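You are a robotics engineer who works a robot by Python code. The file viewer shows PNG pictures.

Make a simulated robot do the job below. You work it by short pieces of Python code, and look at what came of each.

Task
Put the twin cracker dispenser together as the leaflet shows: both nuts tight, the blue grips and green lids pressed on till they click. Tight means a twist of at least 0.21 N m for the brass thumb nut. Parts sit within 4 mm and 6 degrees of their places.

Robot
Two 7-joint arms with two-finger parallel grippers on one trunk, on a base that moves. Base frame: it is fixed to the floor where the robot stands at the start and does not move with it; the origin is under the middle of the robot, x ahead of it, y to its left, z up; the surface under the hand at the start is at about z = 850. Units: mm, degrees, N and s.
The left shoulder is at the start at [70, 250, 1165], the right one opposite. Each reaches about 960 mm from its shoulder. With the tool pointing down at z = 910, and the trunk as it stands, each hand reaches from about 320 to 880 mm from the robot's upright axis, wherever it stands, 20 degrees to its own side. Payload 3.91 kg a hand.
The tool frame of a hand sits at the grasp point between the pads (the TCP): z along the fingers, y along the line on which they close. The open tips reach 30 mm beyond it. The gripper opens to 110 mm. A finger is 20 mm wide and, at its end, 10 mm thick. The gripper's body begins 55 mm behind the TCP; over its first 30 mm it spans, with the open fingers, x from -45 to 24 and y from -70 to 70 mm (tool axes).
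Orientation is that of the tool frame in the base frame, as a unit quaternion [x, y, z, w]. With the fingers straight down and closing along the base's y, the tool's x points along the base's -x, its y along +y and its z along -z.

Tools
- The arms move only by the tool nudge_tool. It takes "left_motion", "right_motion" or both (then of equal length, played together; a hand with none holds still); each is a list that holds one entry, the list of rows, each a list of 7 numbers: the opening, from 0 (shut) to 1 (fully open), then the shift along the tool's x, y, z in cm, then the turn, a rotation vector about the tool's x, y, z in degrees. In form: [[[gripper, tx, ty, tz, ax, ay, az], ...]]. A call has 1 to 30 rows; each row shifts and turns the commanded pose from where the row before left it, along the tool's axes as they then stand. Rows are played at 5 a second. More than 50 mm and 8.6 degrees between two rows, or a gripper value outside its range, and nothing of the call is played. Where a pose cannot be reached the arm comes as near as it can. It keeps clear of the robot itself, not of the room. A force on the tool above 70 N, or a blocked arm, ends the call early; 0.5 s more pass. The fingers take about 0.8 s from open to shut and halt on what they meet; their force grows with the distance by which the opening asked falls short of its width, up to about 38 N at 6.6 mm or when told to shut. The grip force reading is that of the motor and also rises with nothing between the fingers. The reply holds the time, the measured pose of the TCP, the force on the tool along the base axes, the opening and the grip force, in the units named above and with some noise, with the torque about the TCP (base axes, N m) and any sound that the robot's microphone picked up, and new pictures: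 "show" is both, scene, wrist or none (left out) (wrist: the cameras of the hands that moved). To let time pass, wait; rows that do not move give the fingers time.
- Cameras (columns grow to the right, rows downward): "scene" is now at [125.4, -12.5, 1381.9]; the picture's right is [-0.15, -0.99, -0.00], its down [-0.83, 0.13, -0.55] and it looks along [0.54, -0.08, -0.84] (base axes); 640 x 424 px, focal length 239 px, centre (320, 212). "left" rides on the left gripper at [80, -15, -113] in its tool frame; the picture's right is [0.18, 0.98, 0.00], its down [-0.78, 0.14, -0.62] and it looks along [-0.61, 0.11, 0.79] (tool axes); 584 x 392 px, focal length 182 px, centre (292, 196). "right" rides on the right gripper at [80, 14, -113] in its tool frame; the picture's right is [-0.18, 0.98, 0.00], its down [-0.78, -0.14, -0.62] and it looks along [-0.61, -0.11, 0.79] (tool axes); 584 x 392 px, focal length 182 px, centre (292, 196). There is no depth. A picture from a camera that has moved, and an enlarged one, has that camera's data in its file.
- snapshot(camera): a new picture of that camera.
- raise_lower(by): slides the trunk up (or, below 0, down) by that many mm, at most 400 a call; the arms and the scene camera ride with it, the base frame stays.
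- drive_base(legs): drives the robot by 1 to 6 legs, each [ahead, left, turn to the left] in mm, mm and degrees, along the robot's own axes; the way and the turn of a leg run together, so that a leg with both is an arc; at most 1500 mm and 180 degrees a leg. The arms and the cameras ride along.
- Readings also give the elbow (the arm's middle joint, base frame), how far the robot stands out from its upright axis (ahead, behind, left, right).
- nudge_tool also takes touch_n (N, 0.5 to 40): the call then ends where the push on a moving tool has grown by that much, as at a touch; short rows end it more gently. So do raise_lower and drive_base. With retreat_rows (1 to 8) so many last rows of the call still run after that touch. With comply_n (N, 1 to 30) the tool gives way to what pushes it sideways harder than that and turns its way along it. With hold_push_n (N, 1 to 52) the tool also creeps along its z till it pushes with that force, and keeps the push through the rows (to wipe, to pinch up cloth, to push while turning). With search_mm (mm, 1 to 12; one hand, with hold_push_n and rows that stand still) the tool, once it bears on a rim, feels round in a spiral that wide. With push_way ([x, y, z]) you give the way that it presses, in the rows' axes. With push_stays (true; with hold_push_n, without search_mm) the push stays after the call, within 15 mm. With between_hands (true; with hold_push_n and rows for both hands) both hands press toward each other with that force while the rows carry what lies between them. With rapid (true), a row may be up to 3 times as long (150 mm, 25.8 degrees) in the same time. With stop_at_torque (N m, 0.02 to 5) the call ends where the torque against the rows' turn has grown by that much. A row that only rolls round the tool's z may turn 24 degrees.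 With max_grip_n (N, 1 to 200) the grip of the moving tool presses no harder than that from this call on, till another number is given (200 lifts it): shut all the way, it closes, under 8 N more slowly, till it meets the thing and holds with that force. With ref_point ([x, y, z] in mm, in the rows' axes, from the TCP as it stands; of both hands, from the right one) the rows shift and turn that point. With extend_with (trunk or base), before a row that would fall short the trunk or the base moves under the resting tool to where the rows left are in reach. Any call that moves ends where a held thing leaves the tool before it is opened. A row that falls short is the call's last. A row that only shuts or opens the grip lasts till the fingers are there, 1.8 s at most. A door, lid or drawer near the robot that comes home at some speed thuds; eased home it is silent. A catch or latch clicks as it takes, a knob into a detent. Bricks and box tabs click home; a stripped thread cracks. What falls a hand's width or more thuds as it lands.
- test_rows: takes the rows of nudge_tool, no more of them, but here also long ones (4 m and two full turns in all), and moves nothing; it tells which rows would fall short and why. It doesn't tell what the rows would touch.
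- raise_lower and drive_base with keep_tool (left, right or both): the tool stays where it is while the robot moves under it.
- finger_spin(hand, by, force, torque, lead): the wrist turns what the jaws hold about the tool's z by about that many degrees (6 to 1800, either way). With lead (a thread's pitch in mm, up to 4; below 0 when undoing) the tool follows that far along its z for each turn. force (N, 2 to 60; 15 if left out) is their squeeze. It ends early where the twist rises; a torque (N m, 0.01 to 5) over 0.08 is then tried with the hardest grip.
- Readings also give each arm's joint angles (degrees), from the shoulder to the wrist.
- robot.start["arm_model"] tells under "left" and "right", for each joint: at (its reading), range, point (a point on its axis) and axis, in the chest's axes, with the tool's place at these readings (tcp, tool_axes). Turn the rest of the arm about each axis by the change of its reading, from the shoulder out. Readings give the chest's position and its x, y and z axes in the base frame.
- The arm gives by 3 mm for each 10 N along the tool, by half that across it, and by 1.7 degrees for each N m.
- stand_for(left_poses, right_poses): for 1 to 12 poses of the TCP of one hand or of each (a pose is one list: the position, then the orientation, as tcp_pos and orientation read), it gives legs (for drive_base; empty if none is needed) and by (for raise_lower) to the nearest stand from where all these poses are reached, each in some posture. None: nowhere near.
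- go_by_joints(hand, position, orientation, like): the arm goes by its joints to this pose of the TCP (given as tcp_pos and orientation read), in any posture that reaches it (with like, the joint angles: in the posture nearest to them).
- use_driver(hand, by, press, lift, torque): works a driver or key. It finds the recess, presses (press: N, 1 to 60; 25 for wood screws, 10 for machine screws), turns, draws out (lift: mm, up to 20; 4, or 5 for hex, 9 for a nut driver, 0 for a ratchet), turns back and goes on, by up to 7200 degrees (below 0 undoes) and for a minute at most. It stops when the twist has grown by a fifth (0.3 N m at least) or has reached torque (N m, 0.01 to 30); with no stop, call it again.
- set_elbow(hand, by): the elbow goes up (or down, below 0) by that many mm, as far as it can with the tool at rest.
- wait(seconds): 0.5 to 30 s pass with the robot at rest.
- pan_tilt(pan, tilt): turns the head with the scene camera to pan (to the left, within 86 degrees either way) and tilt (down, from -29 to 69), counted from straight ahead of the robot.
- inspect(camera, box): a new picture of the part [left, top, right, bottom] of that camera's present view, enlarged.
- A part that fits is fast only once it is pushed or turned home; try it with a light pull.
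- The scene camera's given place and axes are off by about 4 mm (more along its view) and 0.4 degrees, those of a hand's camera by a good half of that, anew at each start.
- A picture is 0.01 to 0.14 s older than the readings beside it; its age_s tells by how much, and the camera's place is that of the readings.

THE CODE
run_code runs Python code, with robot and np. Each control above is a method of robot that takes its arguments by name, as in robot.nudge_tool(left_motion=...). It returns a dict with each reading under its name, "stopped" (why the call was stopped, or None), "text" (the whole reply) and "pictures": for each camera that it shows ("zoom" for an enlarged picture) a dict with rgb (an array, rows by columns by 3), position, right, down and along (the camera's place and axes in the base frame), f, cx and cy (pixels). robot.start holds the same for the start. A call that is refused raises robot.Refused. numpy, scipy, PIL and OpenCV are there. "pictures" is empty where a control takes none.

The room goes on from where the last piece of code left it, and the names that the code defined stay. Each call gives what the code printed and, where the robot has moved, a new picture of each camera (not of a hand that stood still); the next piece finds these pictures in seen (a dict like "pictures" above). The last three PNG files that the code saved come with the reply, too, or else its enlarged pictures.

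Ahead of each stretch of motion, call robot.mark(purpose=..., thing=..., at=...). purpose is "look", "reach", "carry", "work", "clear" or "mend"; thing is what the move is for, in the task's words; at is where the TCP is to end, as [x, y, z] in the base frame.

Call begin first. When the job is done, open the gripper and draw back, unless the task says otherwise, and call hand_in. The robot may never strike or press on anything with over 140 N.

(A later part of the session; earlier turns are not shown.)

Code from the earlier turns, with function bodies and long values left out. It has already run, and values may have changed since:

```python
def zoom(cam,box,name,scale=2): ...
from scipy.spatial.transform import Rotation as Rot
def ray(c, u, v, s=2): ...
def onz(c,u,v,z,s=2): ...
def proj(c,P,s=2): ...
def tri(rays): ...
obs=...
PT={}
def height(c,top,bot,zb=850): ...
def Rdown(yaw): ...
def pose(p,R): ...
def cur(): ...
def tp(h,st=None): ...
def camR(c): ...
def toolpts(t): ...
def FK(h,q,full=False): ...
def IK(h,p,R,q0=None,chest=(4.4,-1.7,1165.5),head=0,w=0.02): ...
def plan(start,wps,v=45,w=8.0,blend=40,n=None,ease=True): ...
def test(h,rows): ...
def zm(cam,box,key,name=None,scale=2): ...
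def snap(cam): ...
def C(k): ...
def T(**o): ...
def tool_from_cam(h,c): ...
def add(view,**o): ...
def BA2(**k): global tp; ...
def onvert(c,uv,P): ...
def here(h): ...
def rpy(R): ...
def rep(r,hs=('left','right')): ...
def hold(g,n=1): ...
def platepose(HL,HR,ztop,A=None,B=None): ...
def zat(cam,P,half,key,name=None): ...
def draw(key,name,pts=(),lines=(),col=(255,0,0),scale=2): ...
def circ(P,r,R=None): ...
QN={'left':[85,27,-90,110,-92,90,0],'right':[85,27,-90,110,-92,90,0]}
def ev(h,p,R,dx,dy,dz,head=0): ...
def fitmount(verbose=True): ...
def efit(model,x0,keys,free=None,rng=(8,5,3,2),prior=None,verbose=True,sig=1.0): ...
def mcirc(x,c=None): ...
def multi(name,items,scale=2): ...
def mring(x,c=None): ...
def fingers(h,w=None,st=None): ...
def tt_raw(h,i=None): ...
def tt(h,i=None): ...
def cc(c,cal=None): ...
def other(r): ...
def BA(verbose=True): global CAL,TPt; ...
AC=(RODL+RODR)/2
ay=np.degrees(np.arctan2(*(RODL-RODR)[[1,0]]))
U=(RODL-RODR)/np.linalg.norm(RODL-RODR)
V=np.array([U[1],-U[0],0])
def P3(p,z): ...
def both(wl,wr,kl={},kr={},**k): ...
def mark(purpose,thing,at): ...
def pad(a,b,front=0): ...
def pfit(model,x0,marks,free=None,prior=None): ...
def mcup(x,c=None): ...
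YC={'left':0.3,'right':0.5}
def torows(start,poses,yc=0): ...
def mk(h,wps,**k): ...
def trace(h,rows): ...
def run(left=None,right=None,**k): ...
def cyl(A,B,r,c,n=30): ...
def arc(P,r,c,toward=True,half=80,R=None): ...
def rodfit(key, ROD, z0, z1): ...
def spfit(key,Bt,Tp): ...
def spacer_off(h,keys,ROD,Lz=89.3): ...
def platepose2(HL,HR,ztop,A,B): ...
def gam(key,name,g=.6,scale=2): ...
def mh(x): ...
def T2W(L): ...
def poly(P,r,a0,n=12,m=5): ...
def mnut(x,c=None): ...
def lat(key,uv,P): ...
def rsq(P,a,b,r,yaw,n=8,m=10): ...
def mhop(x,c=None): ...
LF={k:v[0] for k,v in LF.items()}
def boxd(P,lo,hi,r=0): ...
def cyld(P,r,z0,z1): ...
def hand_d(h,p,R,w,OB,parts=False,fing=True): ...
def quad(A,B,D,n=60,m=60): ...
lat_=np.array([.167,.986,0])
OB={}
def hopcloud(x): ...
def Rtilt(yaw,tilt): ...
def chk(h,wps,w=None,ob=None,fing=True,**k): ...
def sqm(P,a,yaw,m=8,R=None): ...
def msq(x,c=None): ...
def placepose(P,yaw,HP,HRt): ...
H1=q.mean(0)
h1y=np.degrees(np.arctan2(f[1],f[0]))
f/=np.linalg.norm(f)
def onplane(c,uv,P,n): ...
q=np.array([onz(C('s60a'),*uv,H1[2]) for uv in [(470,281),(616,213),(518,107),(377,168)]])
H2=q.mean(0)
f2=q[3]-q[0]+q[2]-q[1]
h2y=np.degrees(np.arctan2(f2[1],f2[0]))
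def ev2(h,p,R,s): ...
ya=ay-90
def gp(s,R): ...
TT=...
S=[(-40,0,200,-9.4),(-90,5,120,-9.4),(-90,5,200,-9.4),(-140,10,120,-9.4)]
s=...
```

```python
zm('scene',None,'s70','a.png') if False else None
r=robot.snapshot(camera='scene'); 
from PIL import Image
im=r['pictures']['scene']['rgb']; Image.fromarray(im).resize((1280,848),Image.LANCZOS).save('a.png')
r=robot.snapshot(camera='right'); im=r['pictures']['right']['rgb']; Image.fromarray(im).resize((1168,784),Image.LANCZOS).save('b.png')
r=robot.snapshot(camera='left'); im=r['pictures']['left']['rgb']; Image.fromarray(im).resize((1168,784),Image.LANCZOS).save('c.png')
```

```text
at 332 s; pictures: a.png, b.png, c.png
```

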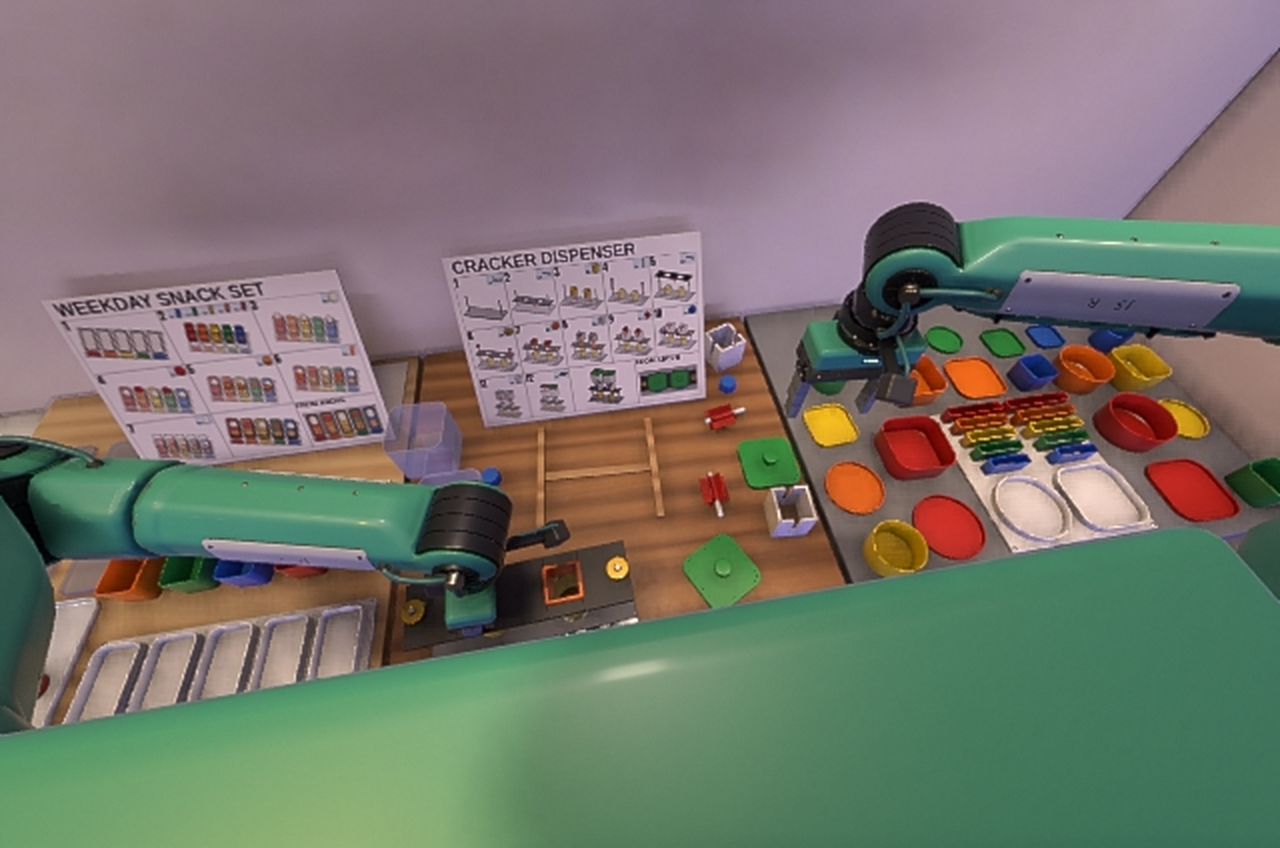

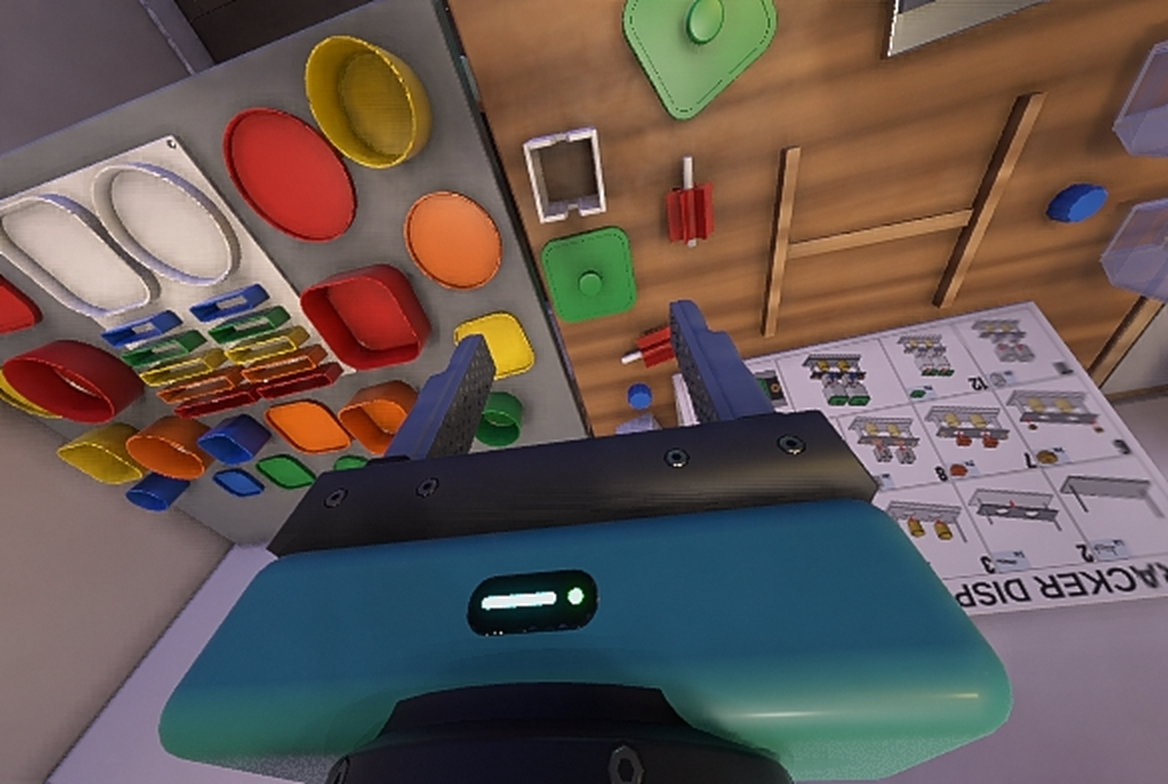

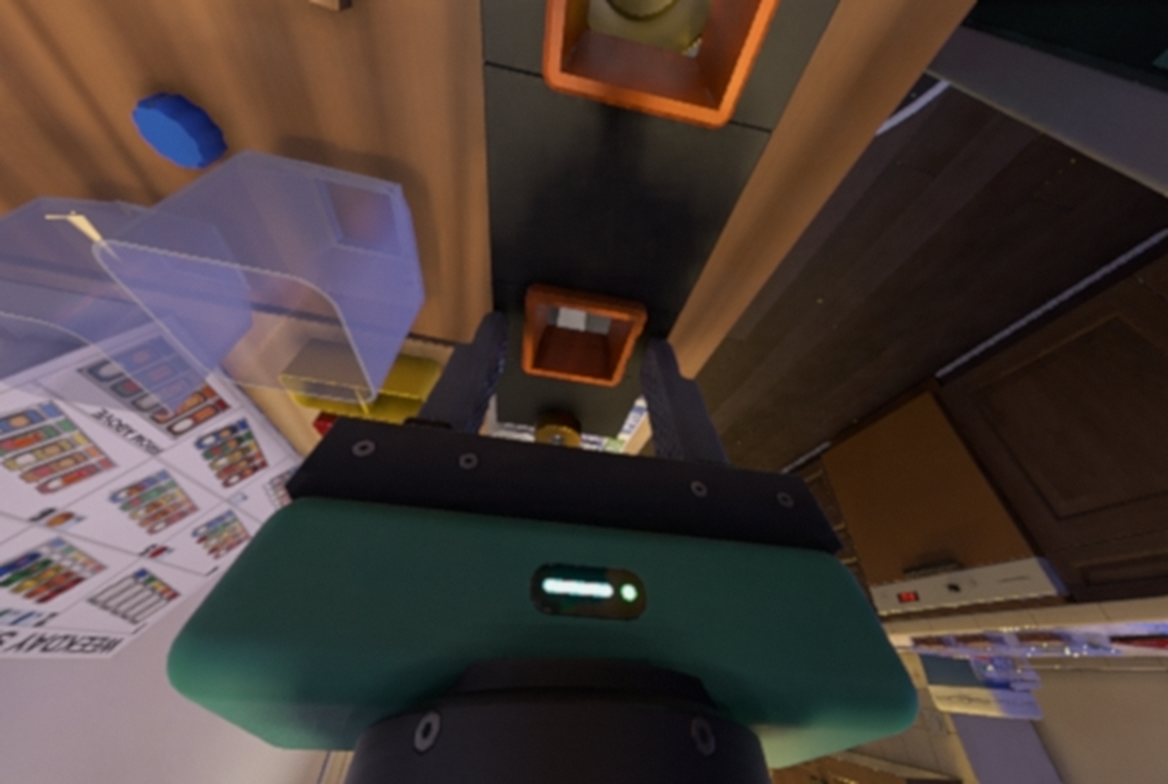

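```python
zm('scene',[280,150,355,200],'lf1','a.png')
zm('scene',[238,175,318,215],'lf2','b.png')
zm('right',[385,165,485,232],'lf3','c.png')
```

```text
at 332 s; pictures: a.png, b.png, c.png
```

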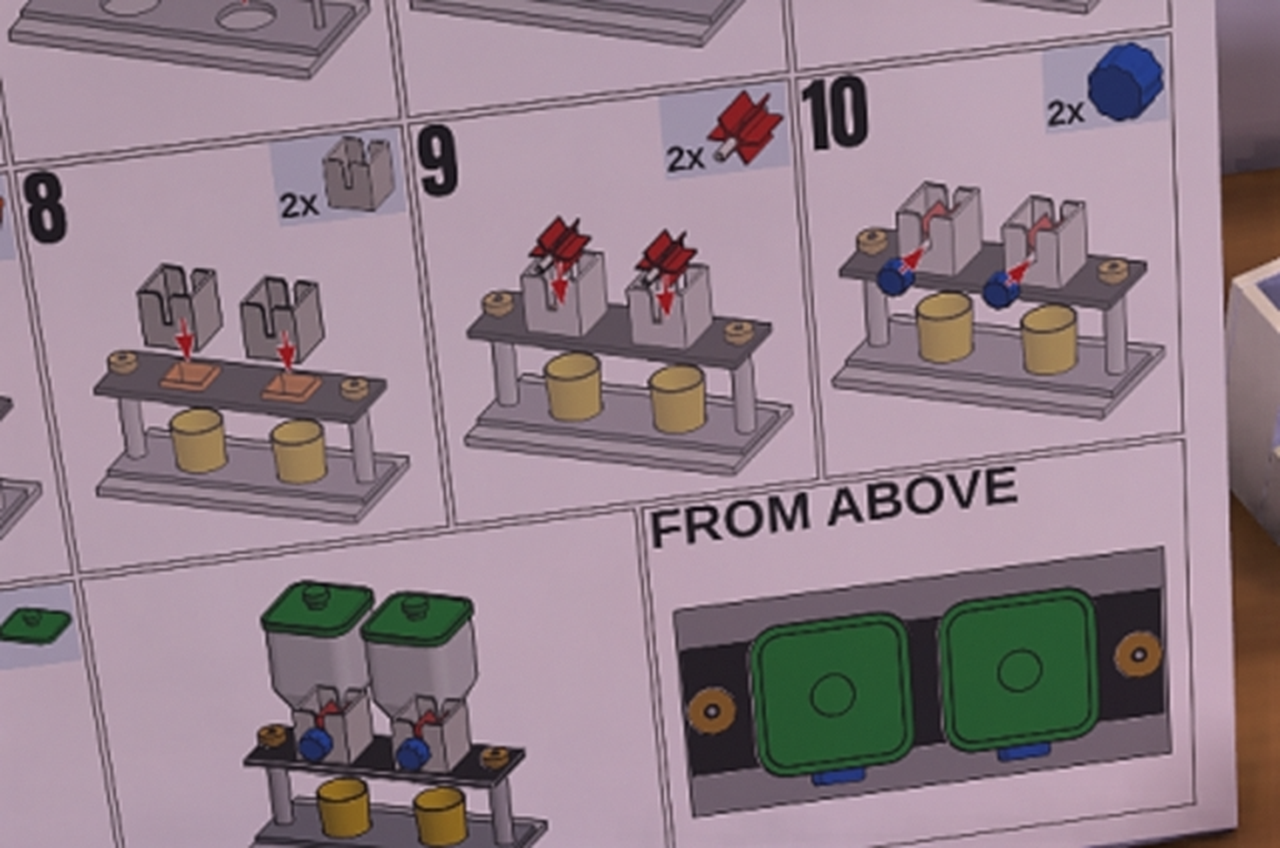

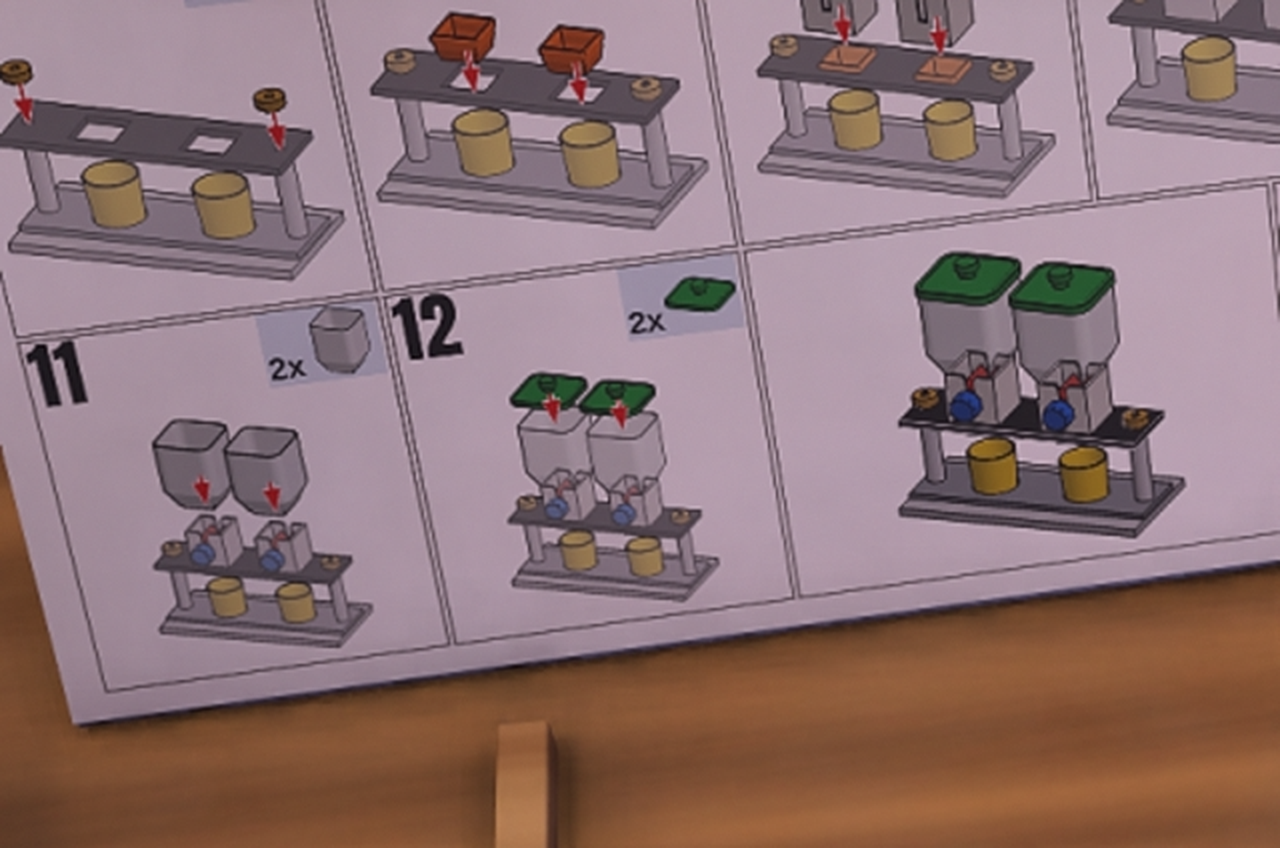

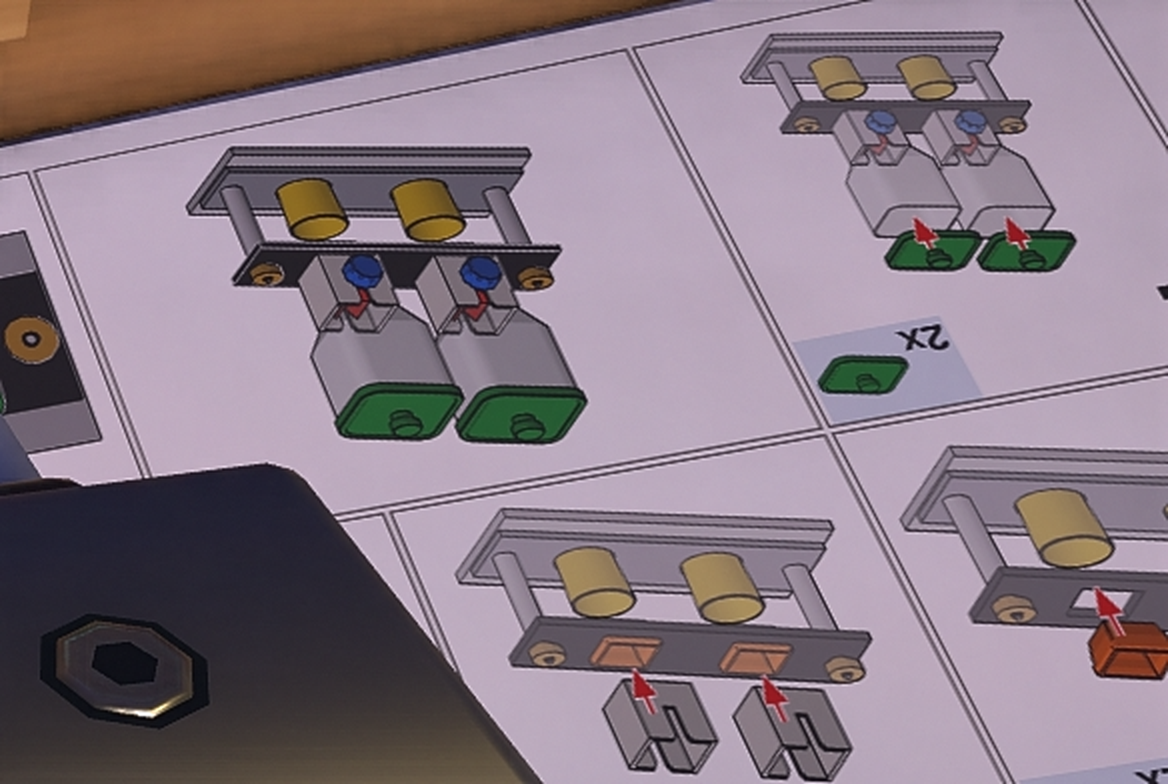

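```python
pL,RL,gL=here('left')
wl=[(pL+[0,0,70],RL,0.58),(np.array([490,320,1100.]),Rtilt(83.5,0),0.7)]
wr=[(np.array([393.4,-369.3,965.]),Rdown(-14.5),0.72)]
chk('left',wl); chk('right',wr)
L,R_=both(wl,wr,kl=dict(blend=45))
test('left',L);test('right',R_)
mark('reach','white housing',wr[-1][0])
run(left=L,right=R_)
zat('right',[393.4,-369.3,890],70,'h1a','a.png')
zat('scene',[387,104,970],54,'s71','b.png')
```

```text
min clearance 64.4 at [ 386.   99. 1003.] {'hop1': (64.4, 'fing')}
min clearance 999 at [ 428. -375. 1139.] {}
left 9 rows: every row is in reach
right 9 rows: every row is in reach
left meas-pred [ 0.94 -0.11 -0.98] rot [-0.2   0.09  0.  ]
right meas-pred [0.28 0.97 0.58] rot [-0.08  0.08  0.13]
t 335.1 stopped: None
left [ 490.86  319.9  1099.1 ] rpy [ 0.07  0.21 83.5 ] F [0.6, -0.3, 0.5] T [-0.01, 0.02, 0.0] w 76.7 gf 0.0 
   q [74.6, 87.1, -92.4, 131.4, -102.5, 77.0, -41.4] elb [268.1, 603.3, 1375.1]
right [ 393.65 -368.46  965.5 ] rpy [ -0.09   0.06 -14.37] F [0.1, -0.2, -0.5] T [0.0, 0.02, -0.01] w 79.2 gf 0.0 
   q [70.9, 62.9, -109.6, 124.3, -120.0, 66.2, -105.7] elb [211.8, -650.3, 1313.2]
at 335 s; pictures: scene, right, left, a.png, b.png
```

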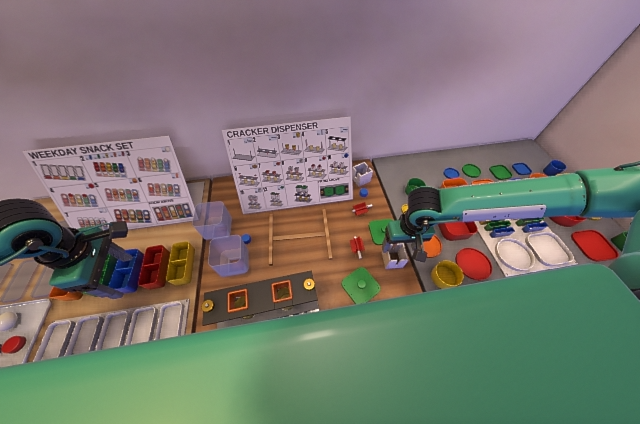

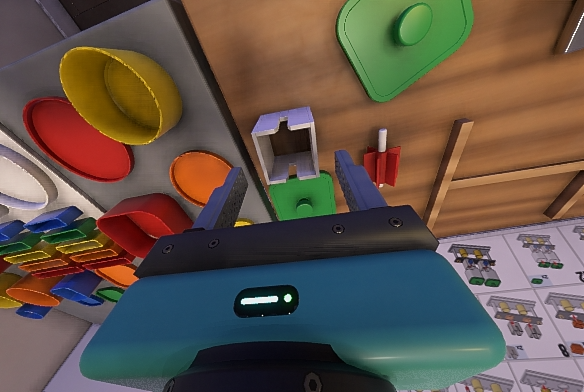

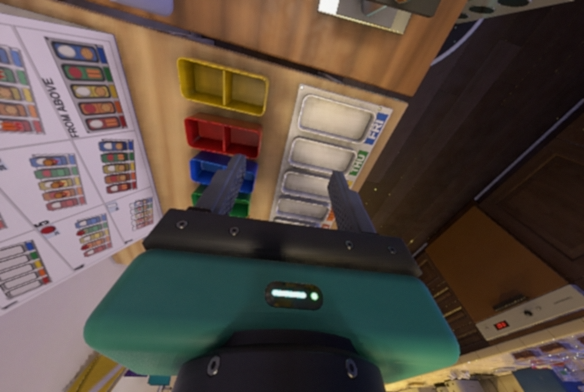

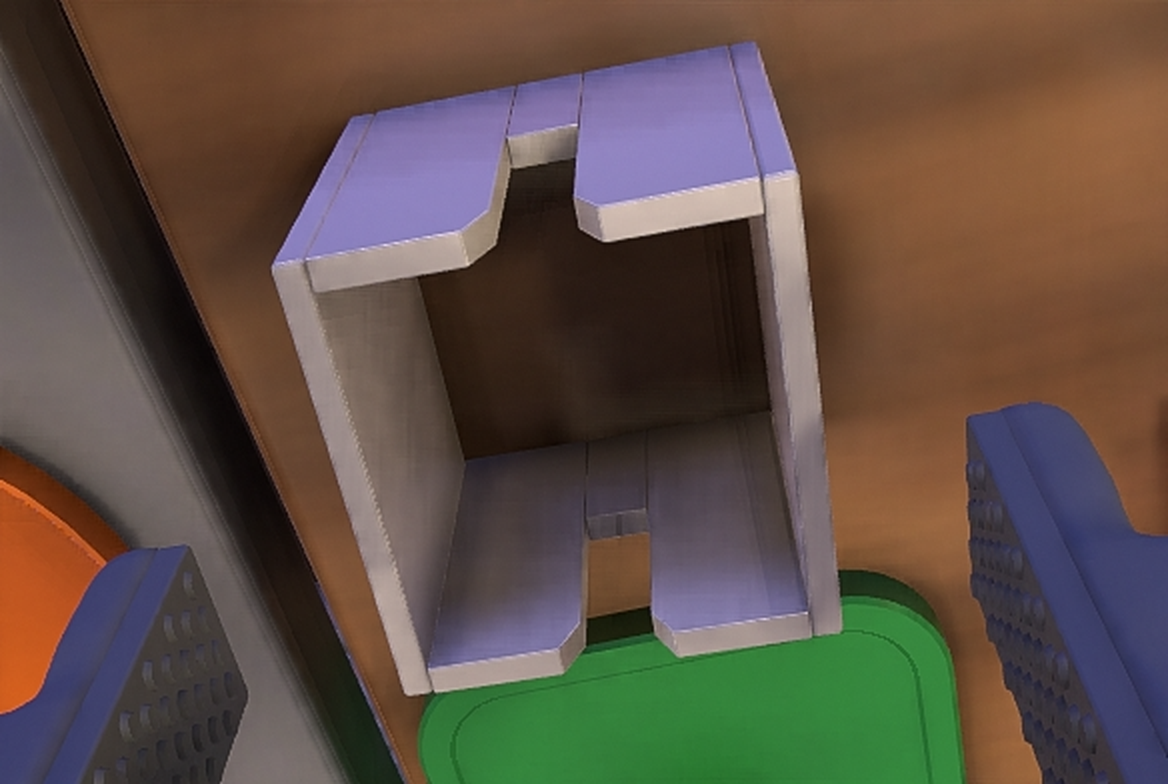

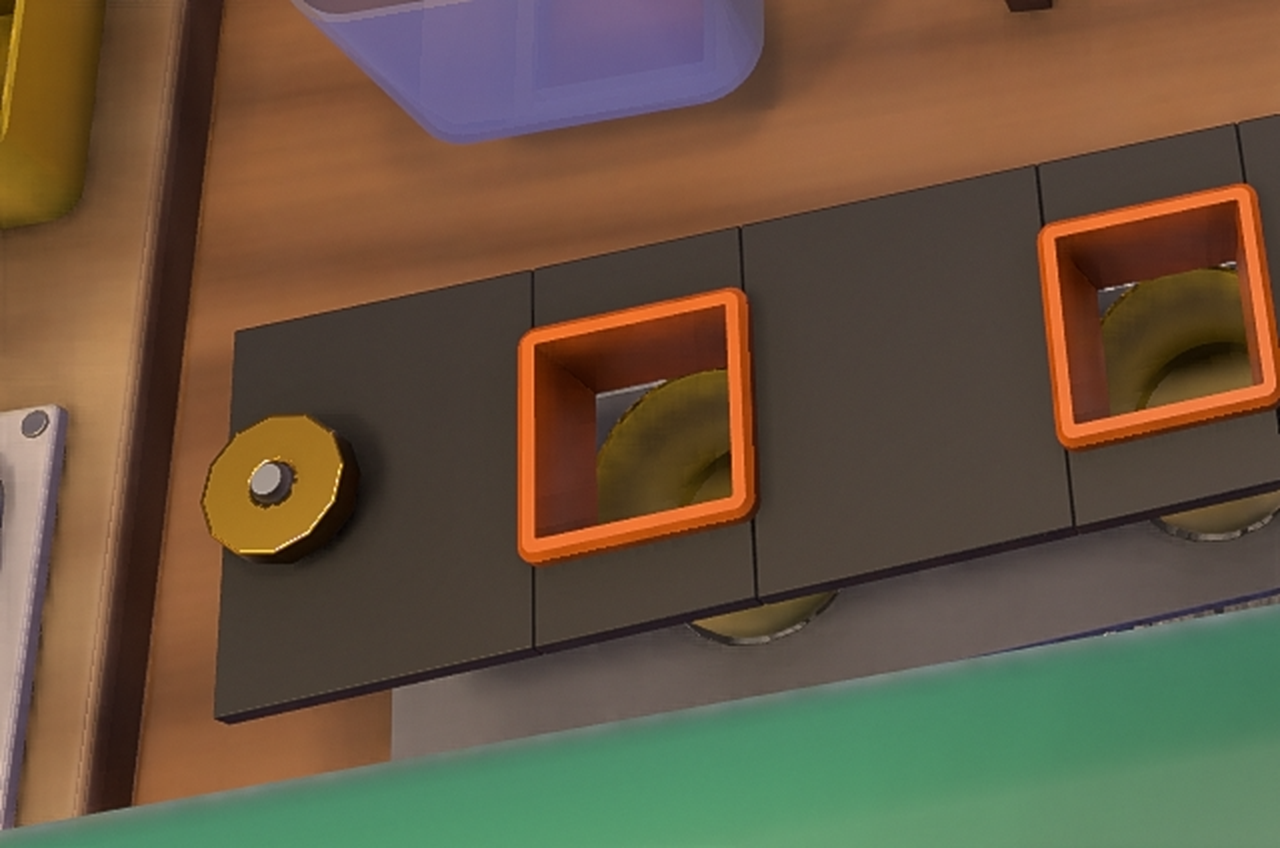

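```python
def hcorn(x):
    # x: cx,cy,ztop,yaw,half,height,inner half
    Rz=Rot.from_euler('z',x[3],degrees=True); a=x[4]; b=x[6]
    c=[(-a,-a,0),(-a,a,0),(a,a,0),(a,-a,0),(-a,-a,-x[5]),(-a,a,-x[5]),(a,a,-x[5]),(a,-a,-x[5]),(b,-b,-x[5]),(b,b,-x[5]),(-b,-b,-x[5]),(-b,b,-x[5])]
    return [np.array(x[:3])[None]+Rz.apply([q]) for q in c]
mk1=[('h1a',0,(272,264)),('h1a',1,(798,170)),('h1a',2,(842,633)),('h1a',3,(403,696)),('h1a',4,(352,117)),('h1a',5,(755,41)),('h1a',8,(465,459)),('h1a',9,(773,411))]
x=pfit(hcorn,[393.4,-369.3,911,-14.5,28.8,60.5,25.3],mk1,free=[0,1,2,3,5,6])
x=pfit(hcorn,[393.4,-369.3,911,-14.5,28.8,60.5,25.3],mk1,free=[0,1,3,4,5,6])
H1x=x
for P in ([387.5,105.5,971],[374.3,-6.4,971]):
    x=efit(msq,P+[20.7,-6.7],['s71'],free=[0,1,3,4],rng=(4,3,2))
    draw('s71','a.png' if P[1]>0 else 'b.png',lines=msq(x))
print(tt('right')[0])
```

```text
[ 393.37 -369.49  910.73  -14.73   28.8    62.09   25.19] res [-0.5  0.4  0.4  1.  -0.1 -0.3  2.1 -0.5 -0.9 -0.6  1.  -0.3 -1.4  0.7 -1.1 -0.8]
[ 393.25 -369.43  911.    -14.73   28.75   61.99   25.14] res [-0.5  0.4  0.4  1.  -0.1 -0.3  2.1 -0.5 -0.9 -0.6  1.  -0.3 -1.4  0.7 -1.1 -0.8]
[388.25 105.13 971.    20.54  -6.69] med 0.22
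[374.36  -7.1  971.    20.51  -6.64] med 0.25
[ 393.65 -368.46  965.5 ]
at 335 s; pictures: a.png, b.png
```

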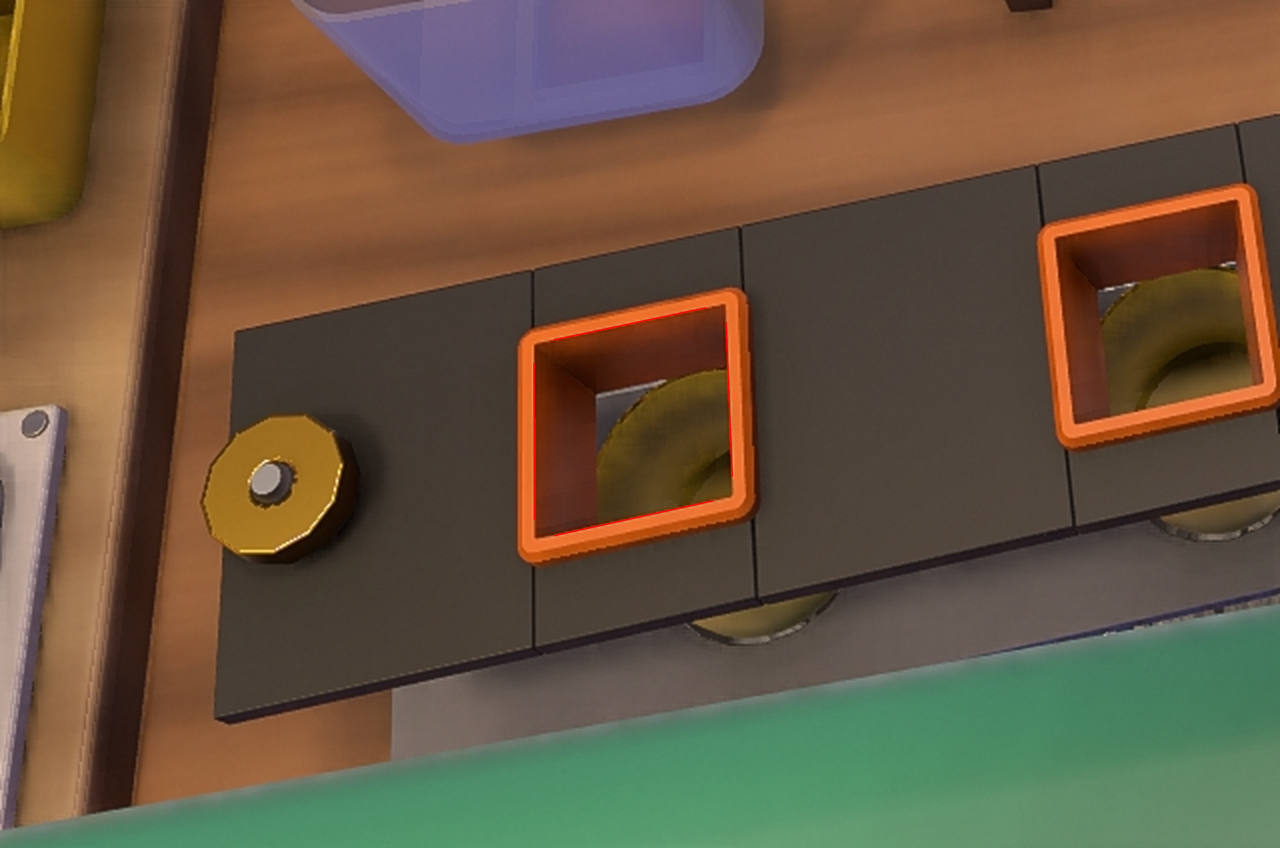

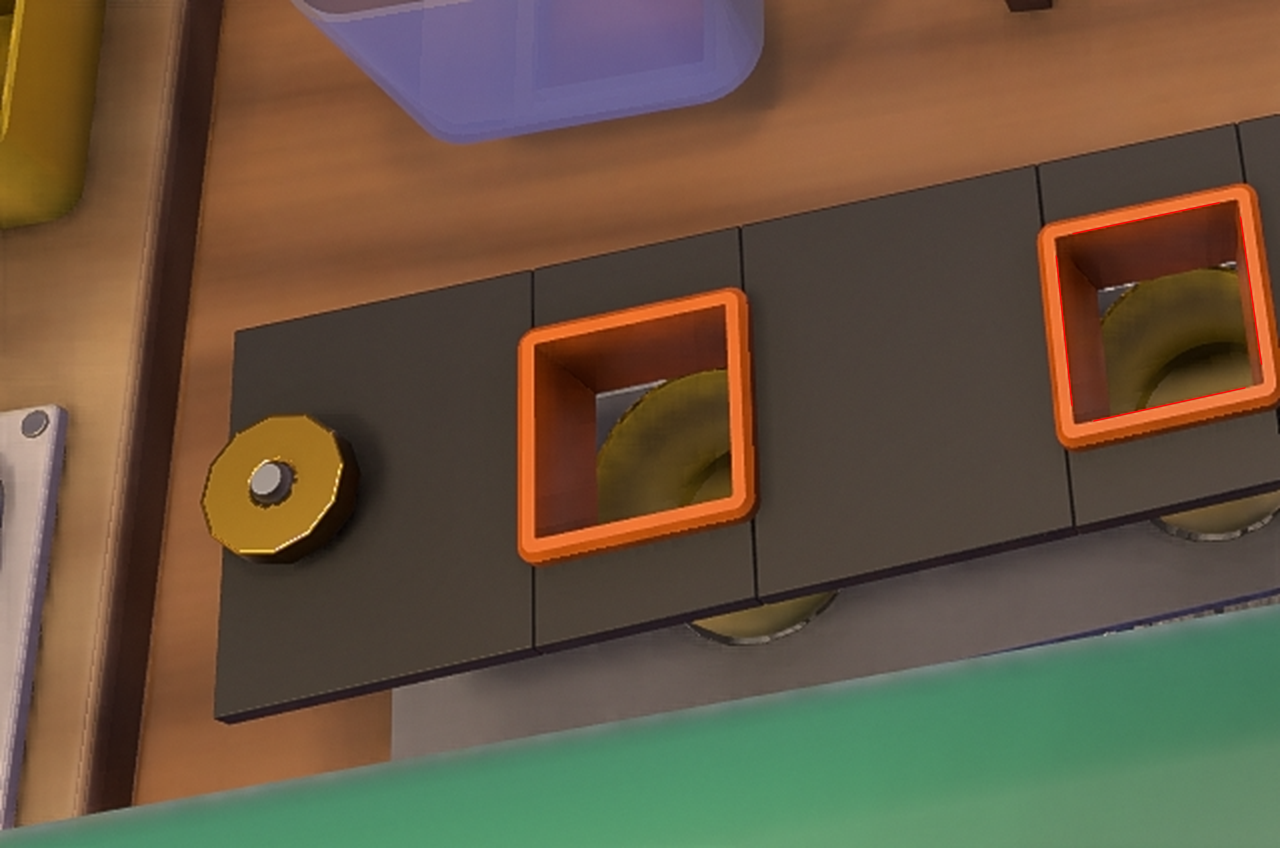

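```python
CHL=np.array([388.2,105.1,971]);CHR=np.array([374.4,-7.0,971])
zat('right',[465,-277,868],55,'w1a','a.png')
zat('right',[346,-234,865],100,'l1a','b.png')
zat('scene',[430,-250,868],54,'s71b','c.png')
```

```text
at 335 s; pictures: a.png, b.png, c.png
```

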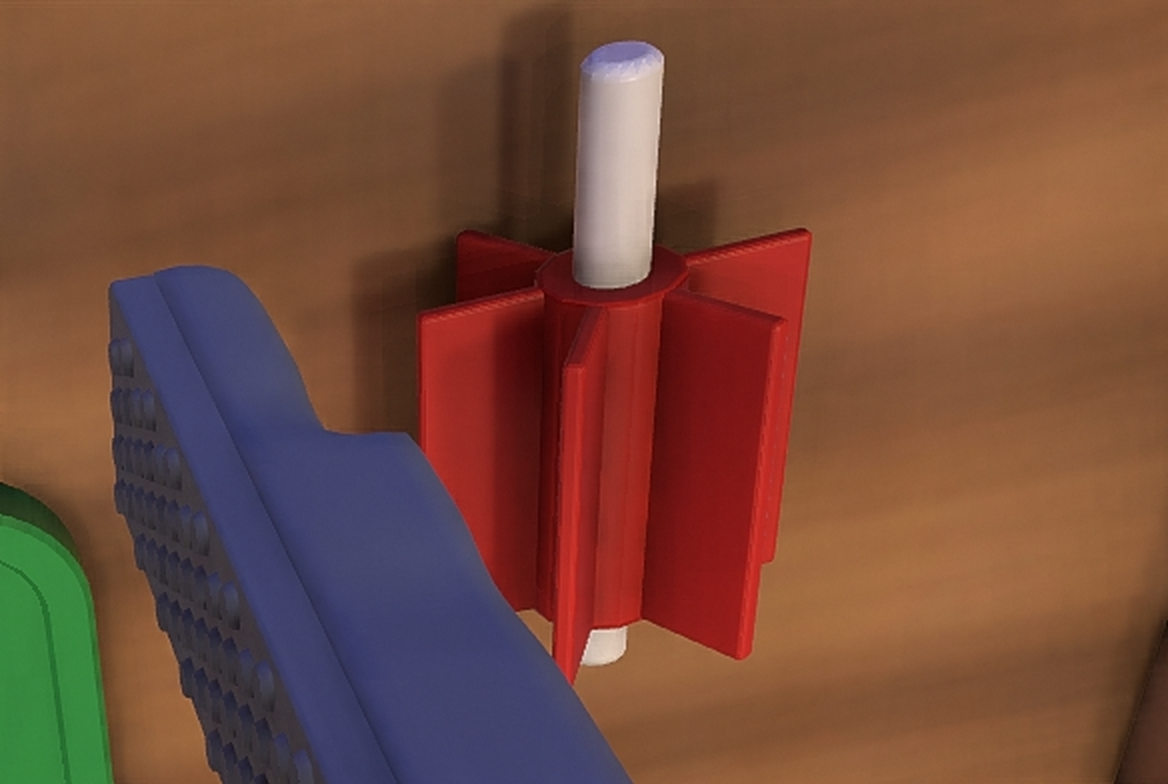

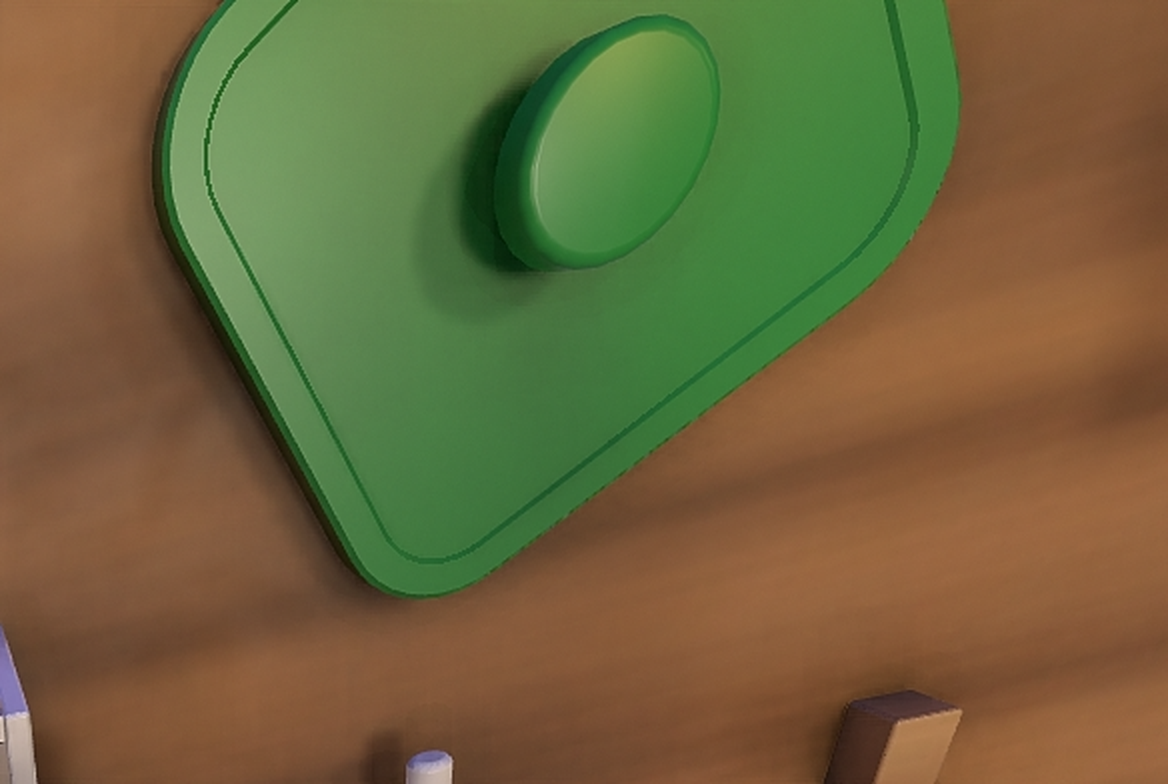

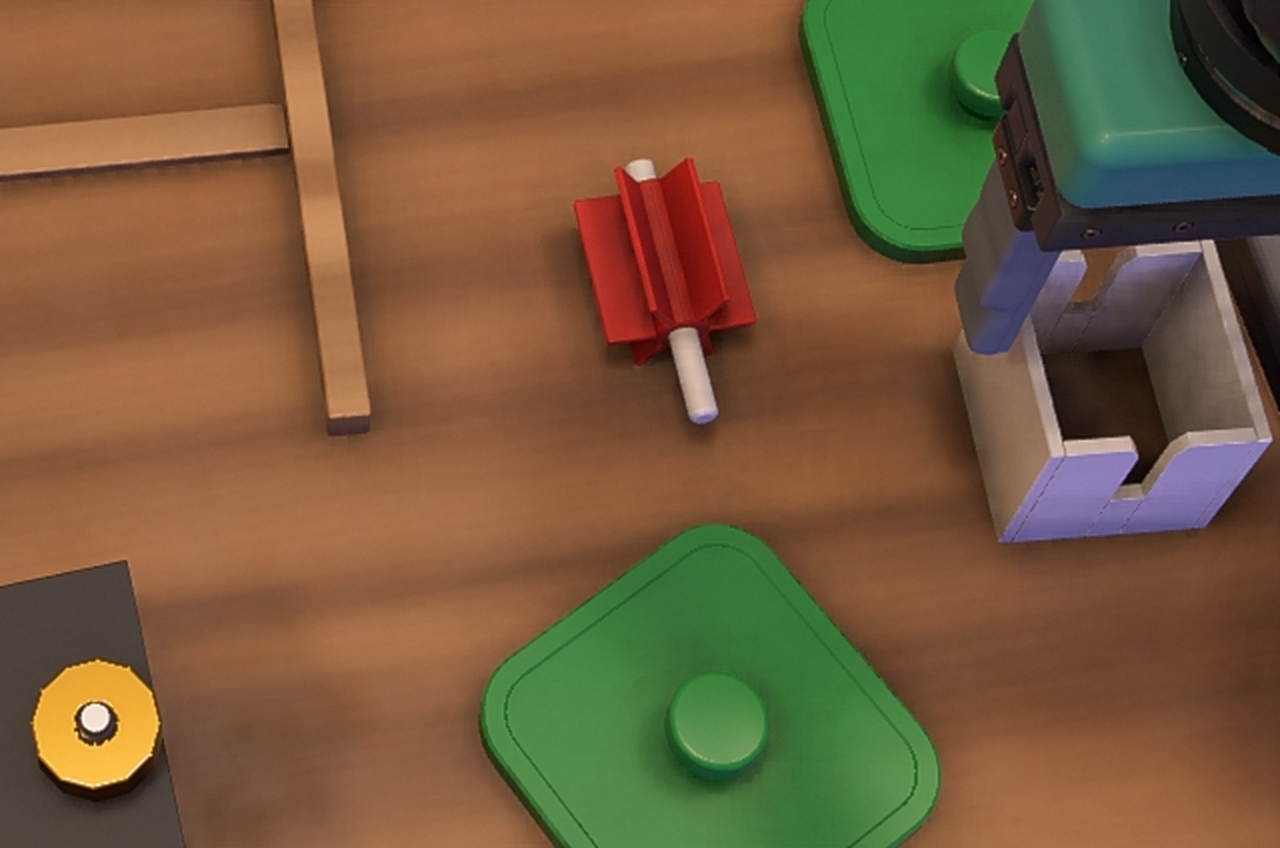

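```python
P=np.array([393.3,-369.5,897.]);R=Rdown(-14.7)
mark('reach','white housing',P)
rows=mk('right',[(P,R,0.66)],v=25)+hold(0.0,1)
run(right=rows,max_grip_n=25)
zat('right',[393.3,-369.5,890],110,'h1b','a.png')
```

```text
right meas-pred [ 0.25 -0.72 -0.08] rot [ 0.1   0.02 -0.16]
t 337.3 stopped: None
right [ 393.48 -370.    896.94] rpy [  0.09   0.04 -14.86] F [-0.1, 0.1, 0.2] T [-0.03, 0.03, -0.02] w 57.4 gf 22.0 
   q [66.0, 58.8, -113.0, 116.9, -125.2, 59.3, -103.8] elb [227.8, -637.8, 1283.4]
at 337 s; pictures: scene, right, a.png
```

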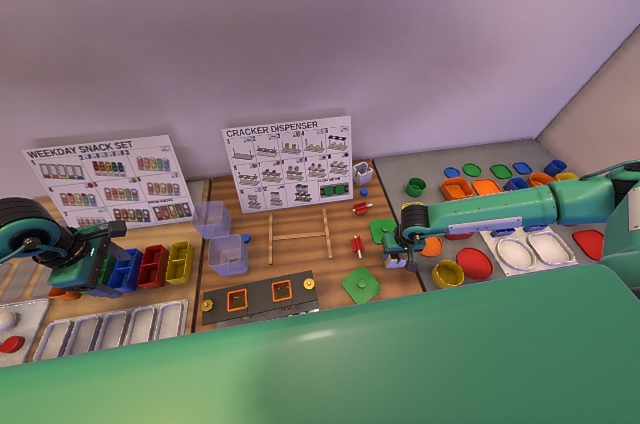

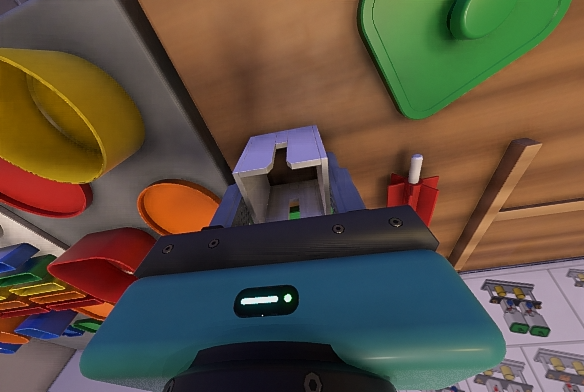

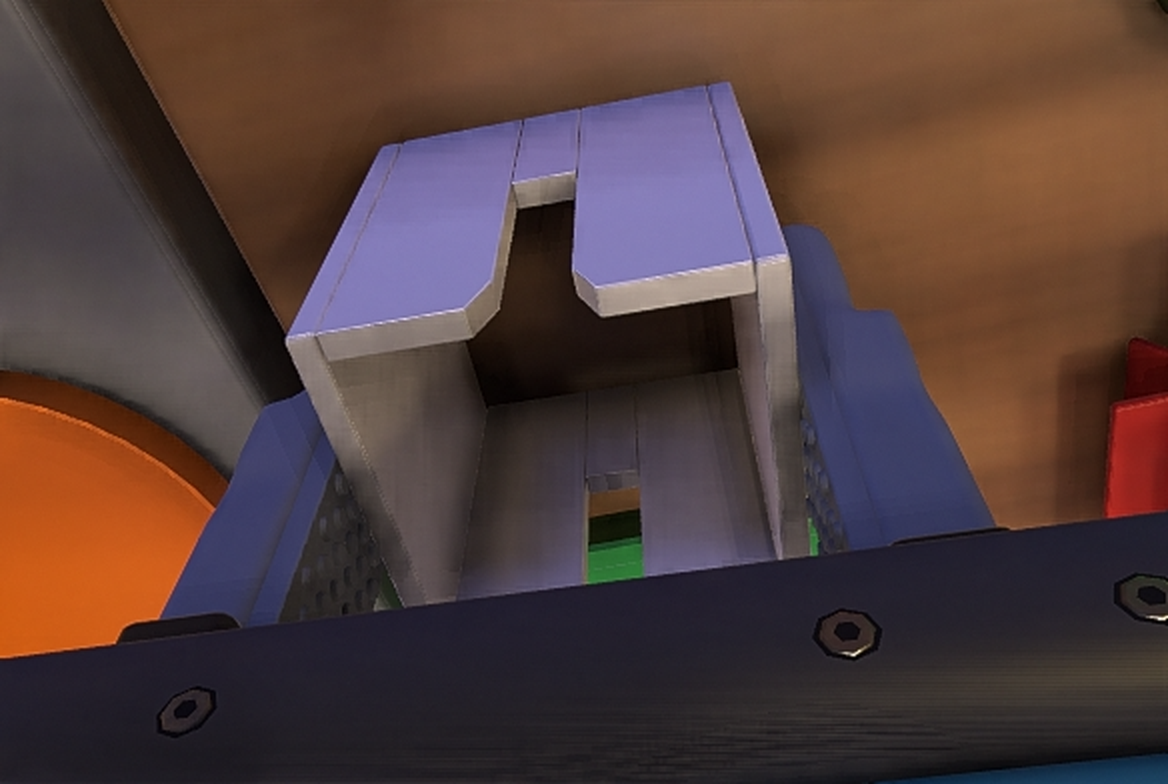

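```python
mkb=[('h1b',0,(286,338)),('h1b',1,(790,253)),('h1b',4,(384,146)),('h1b',5,(730,82)),('h1b',8,(487,407)),('h1b',9,(738,368))]
x=pfit(hcorn,[393.4,-369.3,911,-14.5,28.8,62,25.2],mkb,free=[0,1,2,3,5])
p,R=tt('right'); HP=R.inv().apply(x[:3]-[0,0,x[5]]-p); HRt=R.inv()*Rot.from_euler('z',x[3],degrees=True); print(HP)
V3=np.array([0.9932,-0.1167,0]);U3=np.array([0.1167,0.9932,0])
ph,Rh=placepose(CHL+V3*18+[0,0,22],-6.7,HP,HRt); print(ph,rpy(Rh))
wr=[(np.array([394,-362,1052.]),Rdown(-13),0),(ph+[0,-60,8],Rh,0),(ph,Rh,0)]
chk('right',wr,w=58,blend=70)
rows=mk('right',wr,blend=70); test('right',rows)
mark('carry','white housing',ph)
run(right=rows)
zat('right',CHL,90,'h1c','a.png')
zat('scene',CHL+[0,0,20],54,'s72','b.png')
```

```text
[ 394.35 -370.13  911.57  -14.64   28.8    62.04   25.2 ] res [ 0.4 -0.6 -0.3  1.  -0.6  0.2 -0.2 -0.5 -0.4 -0.3  1.4 -0.1]
[-0.91  0.03 47.41]
[ 405.19  103.   1040.41] [ 0.09  0.04 -6.92]
min clearance 85.8 at [ 405.   63. 1046.] {'hop1': (85.8, 'fing')}
right 15 rows: every row is in reach
right meas-pred [ 1.62  2.61 -1.29] rot [-0.11 -0.05 -0.11]
t 340.9 stopped: None
right [ 406.68  105.39 1039.23] rpy [-0.02 -0.02 -7.03] F [0.7, 1.1, 0.2] T [-0.03, 0.01, 0.02] w 57.4 gf 21.7 
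   q [72.1, -8.1, -100.3, 101.5, -109.2, 86.3, -70.6] elb [462.7, -261.0, 1260.5]
at 341 s; pictures: scene, right, a.png, b.png
```

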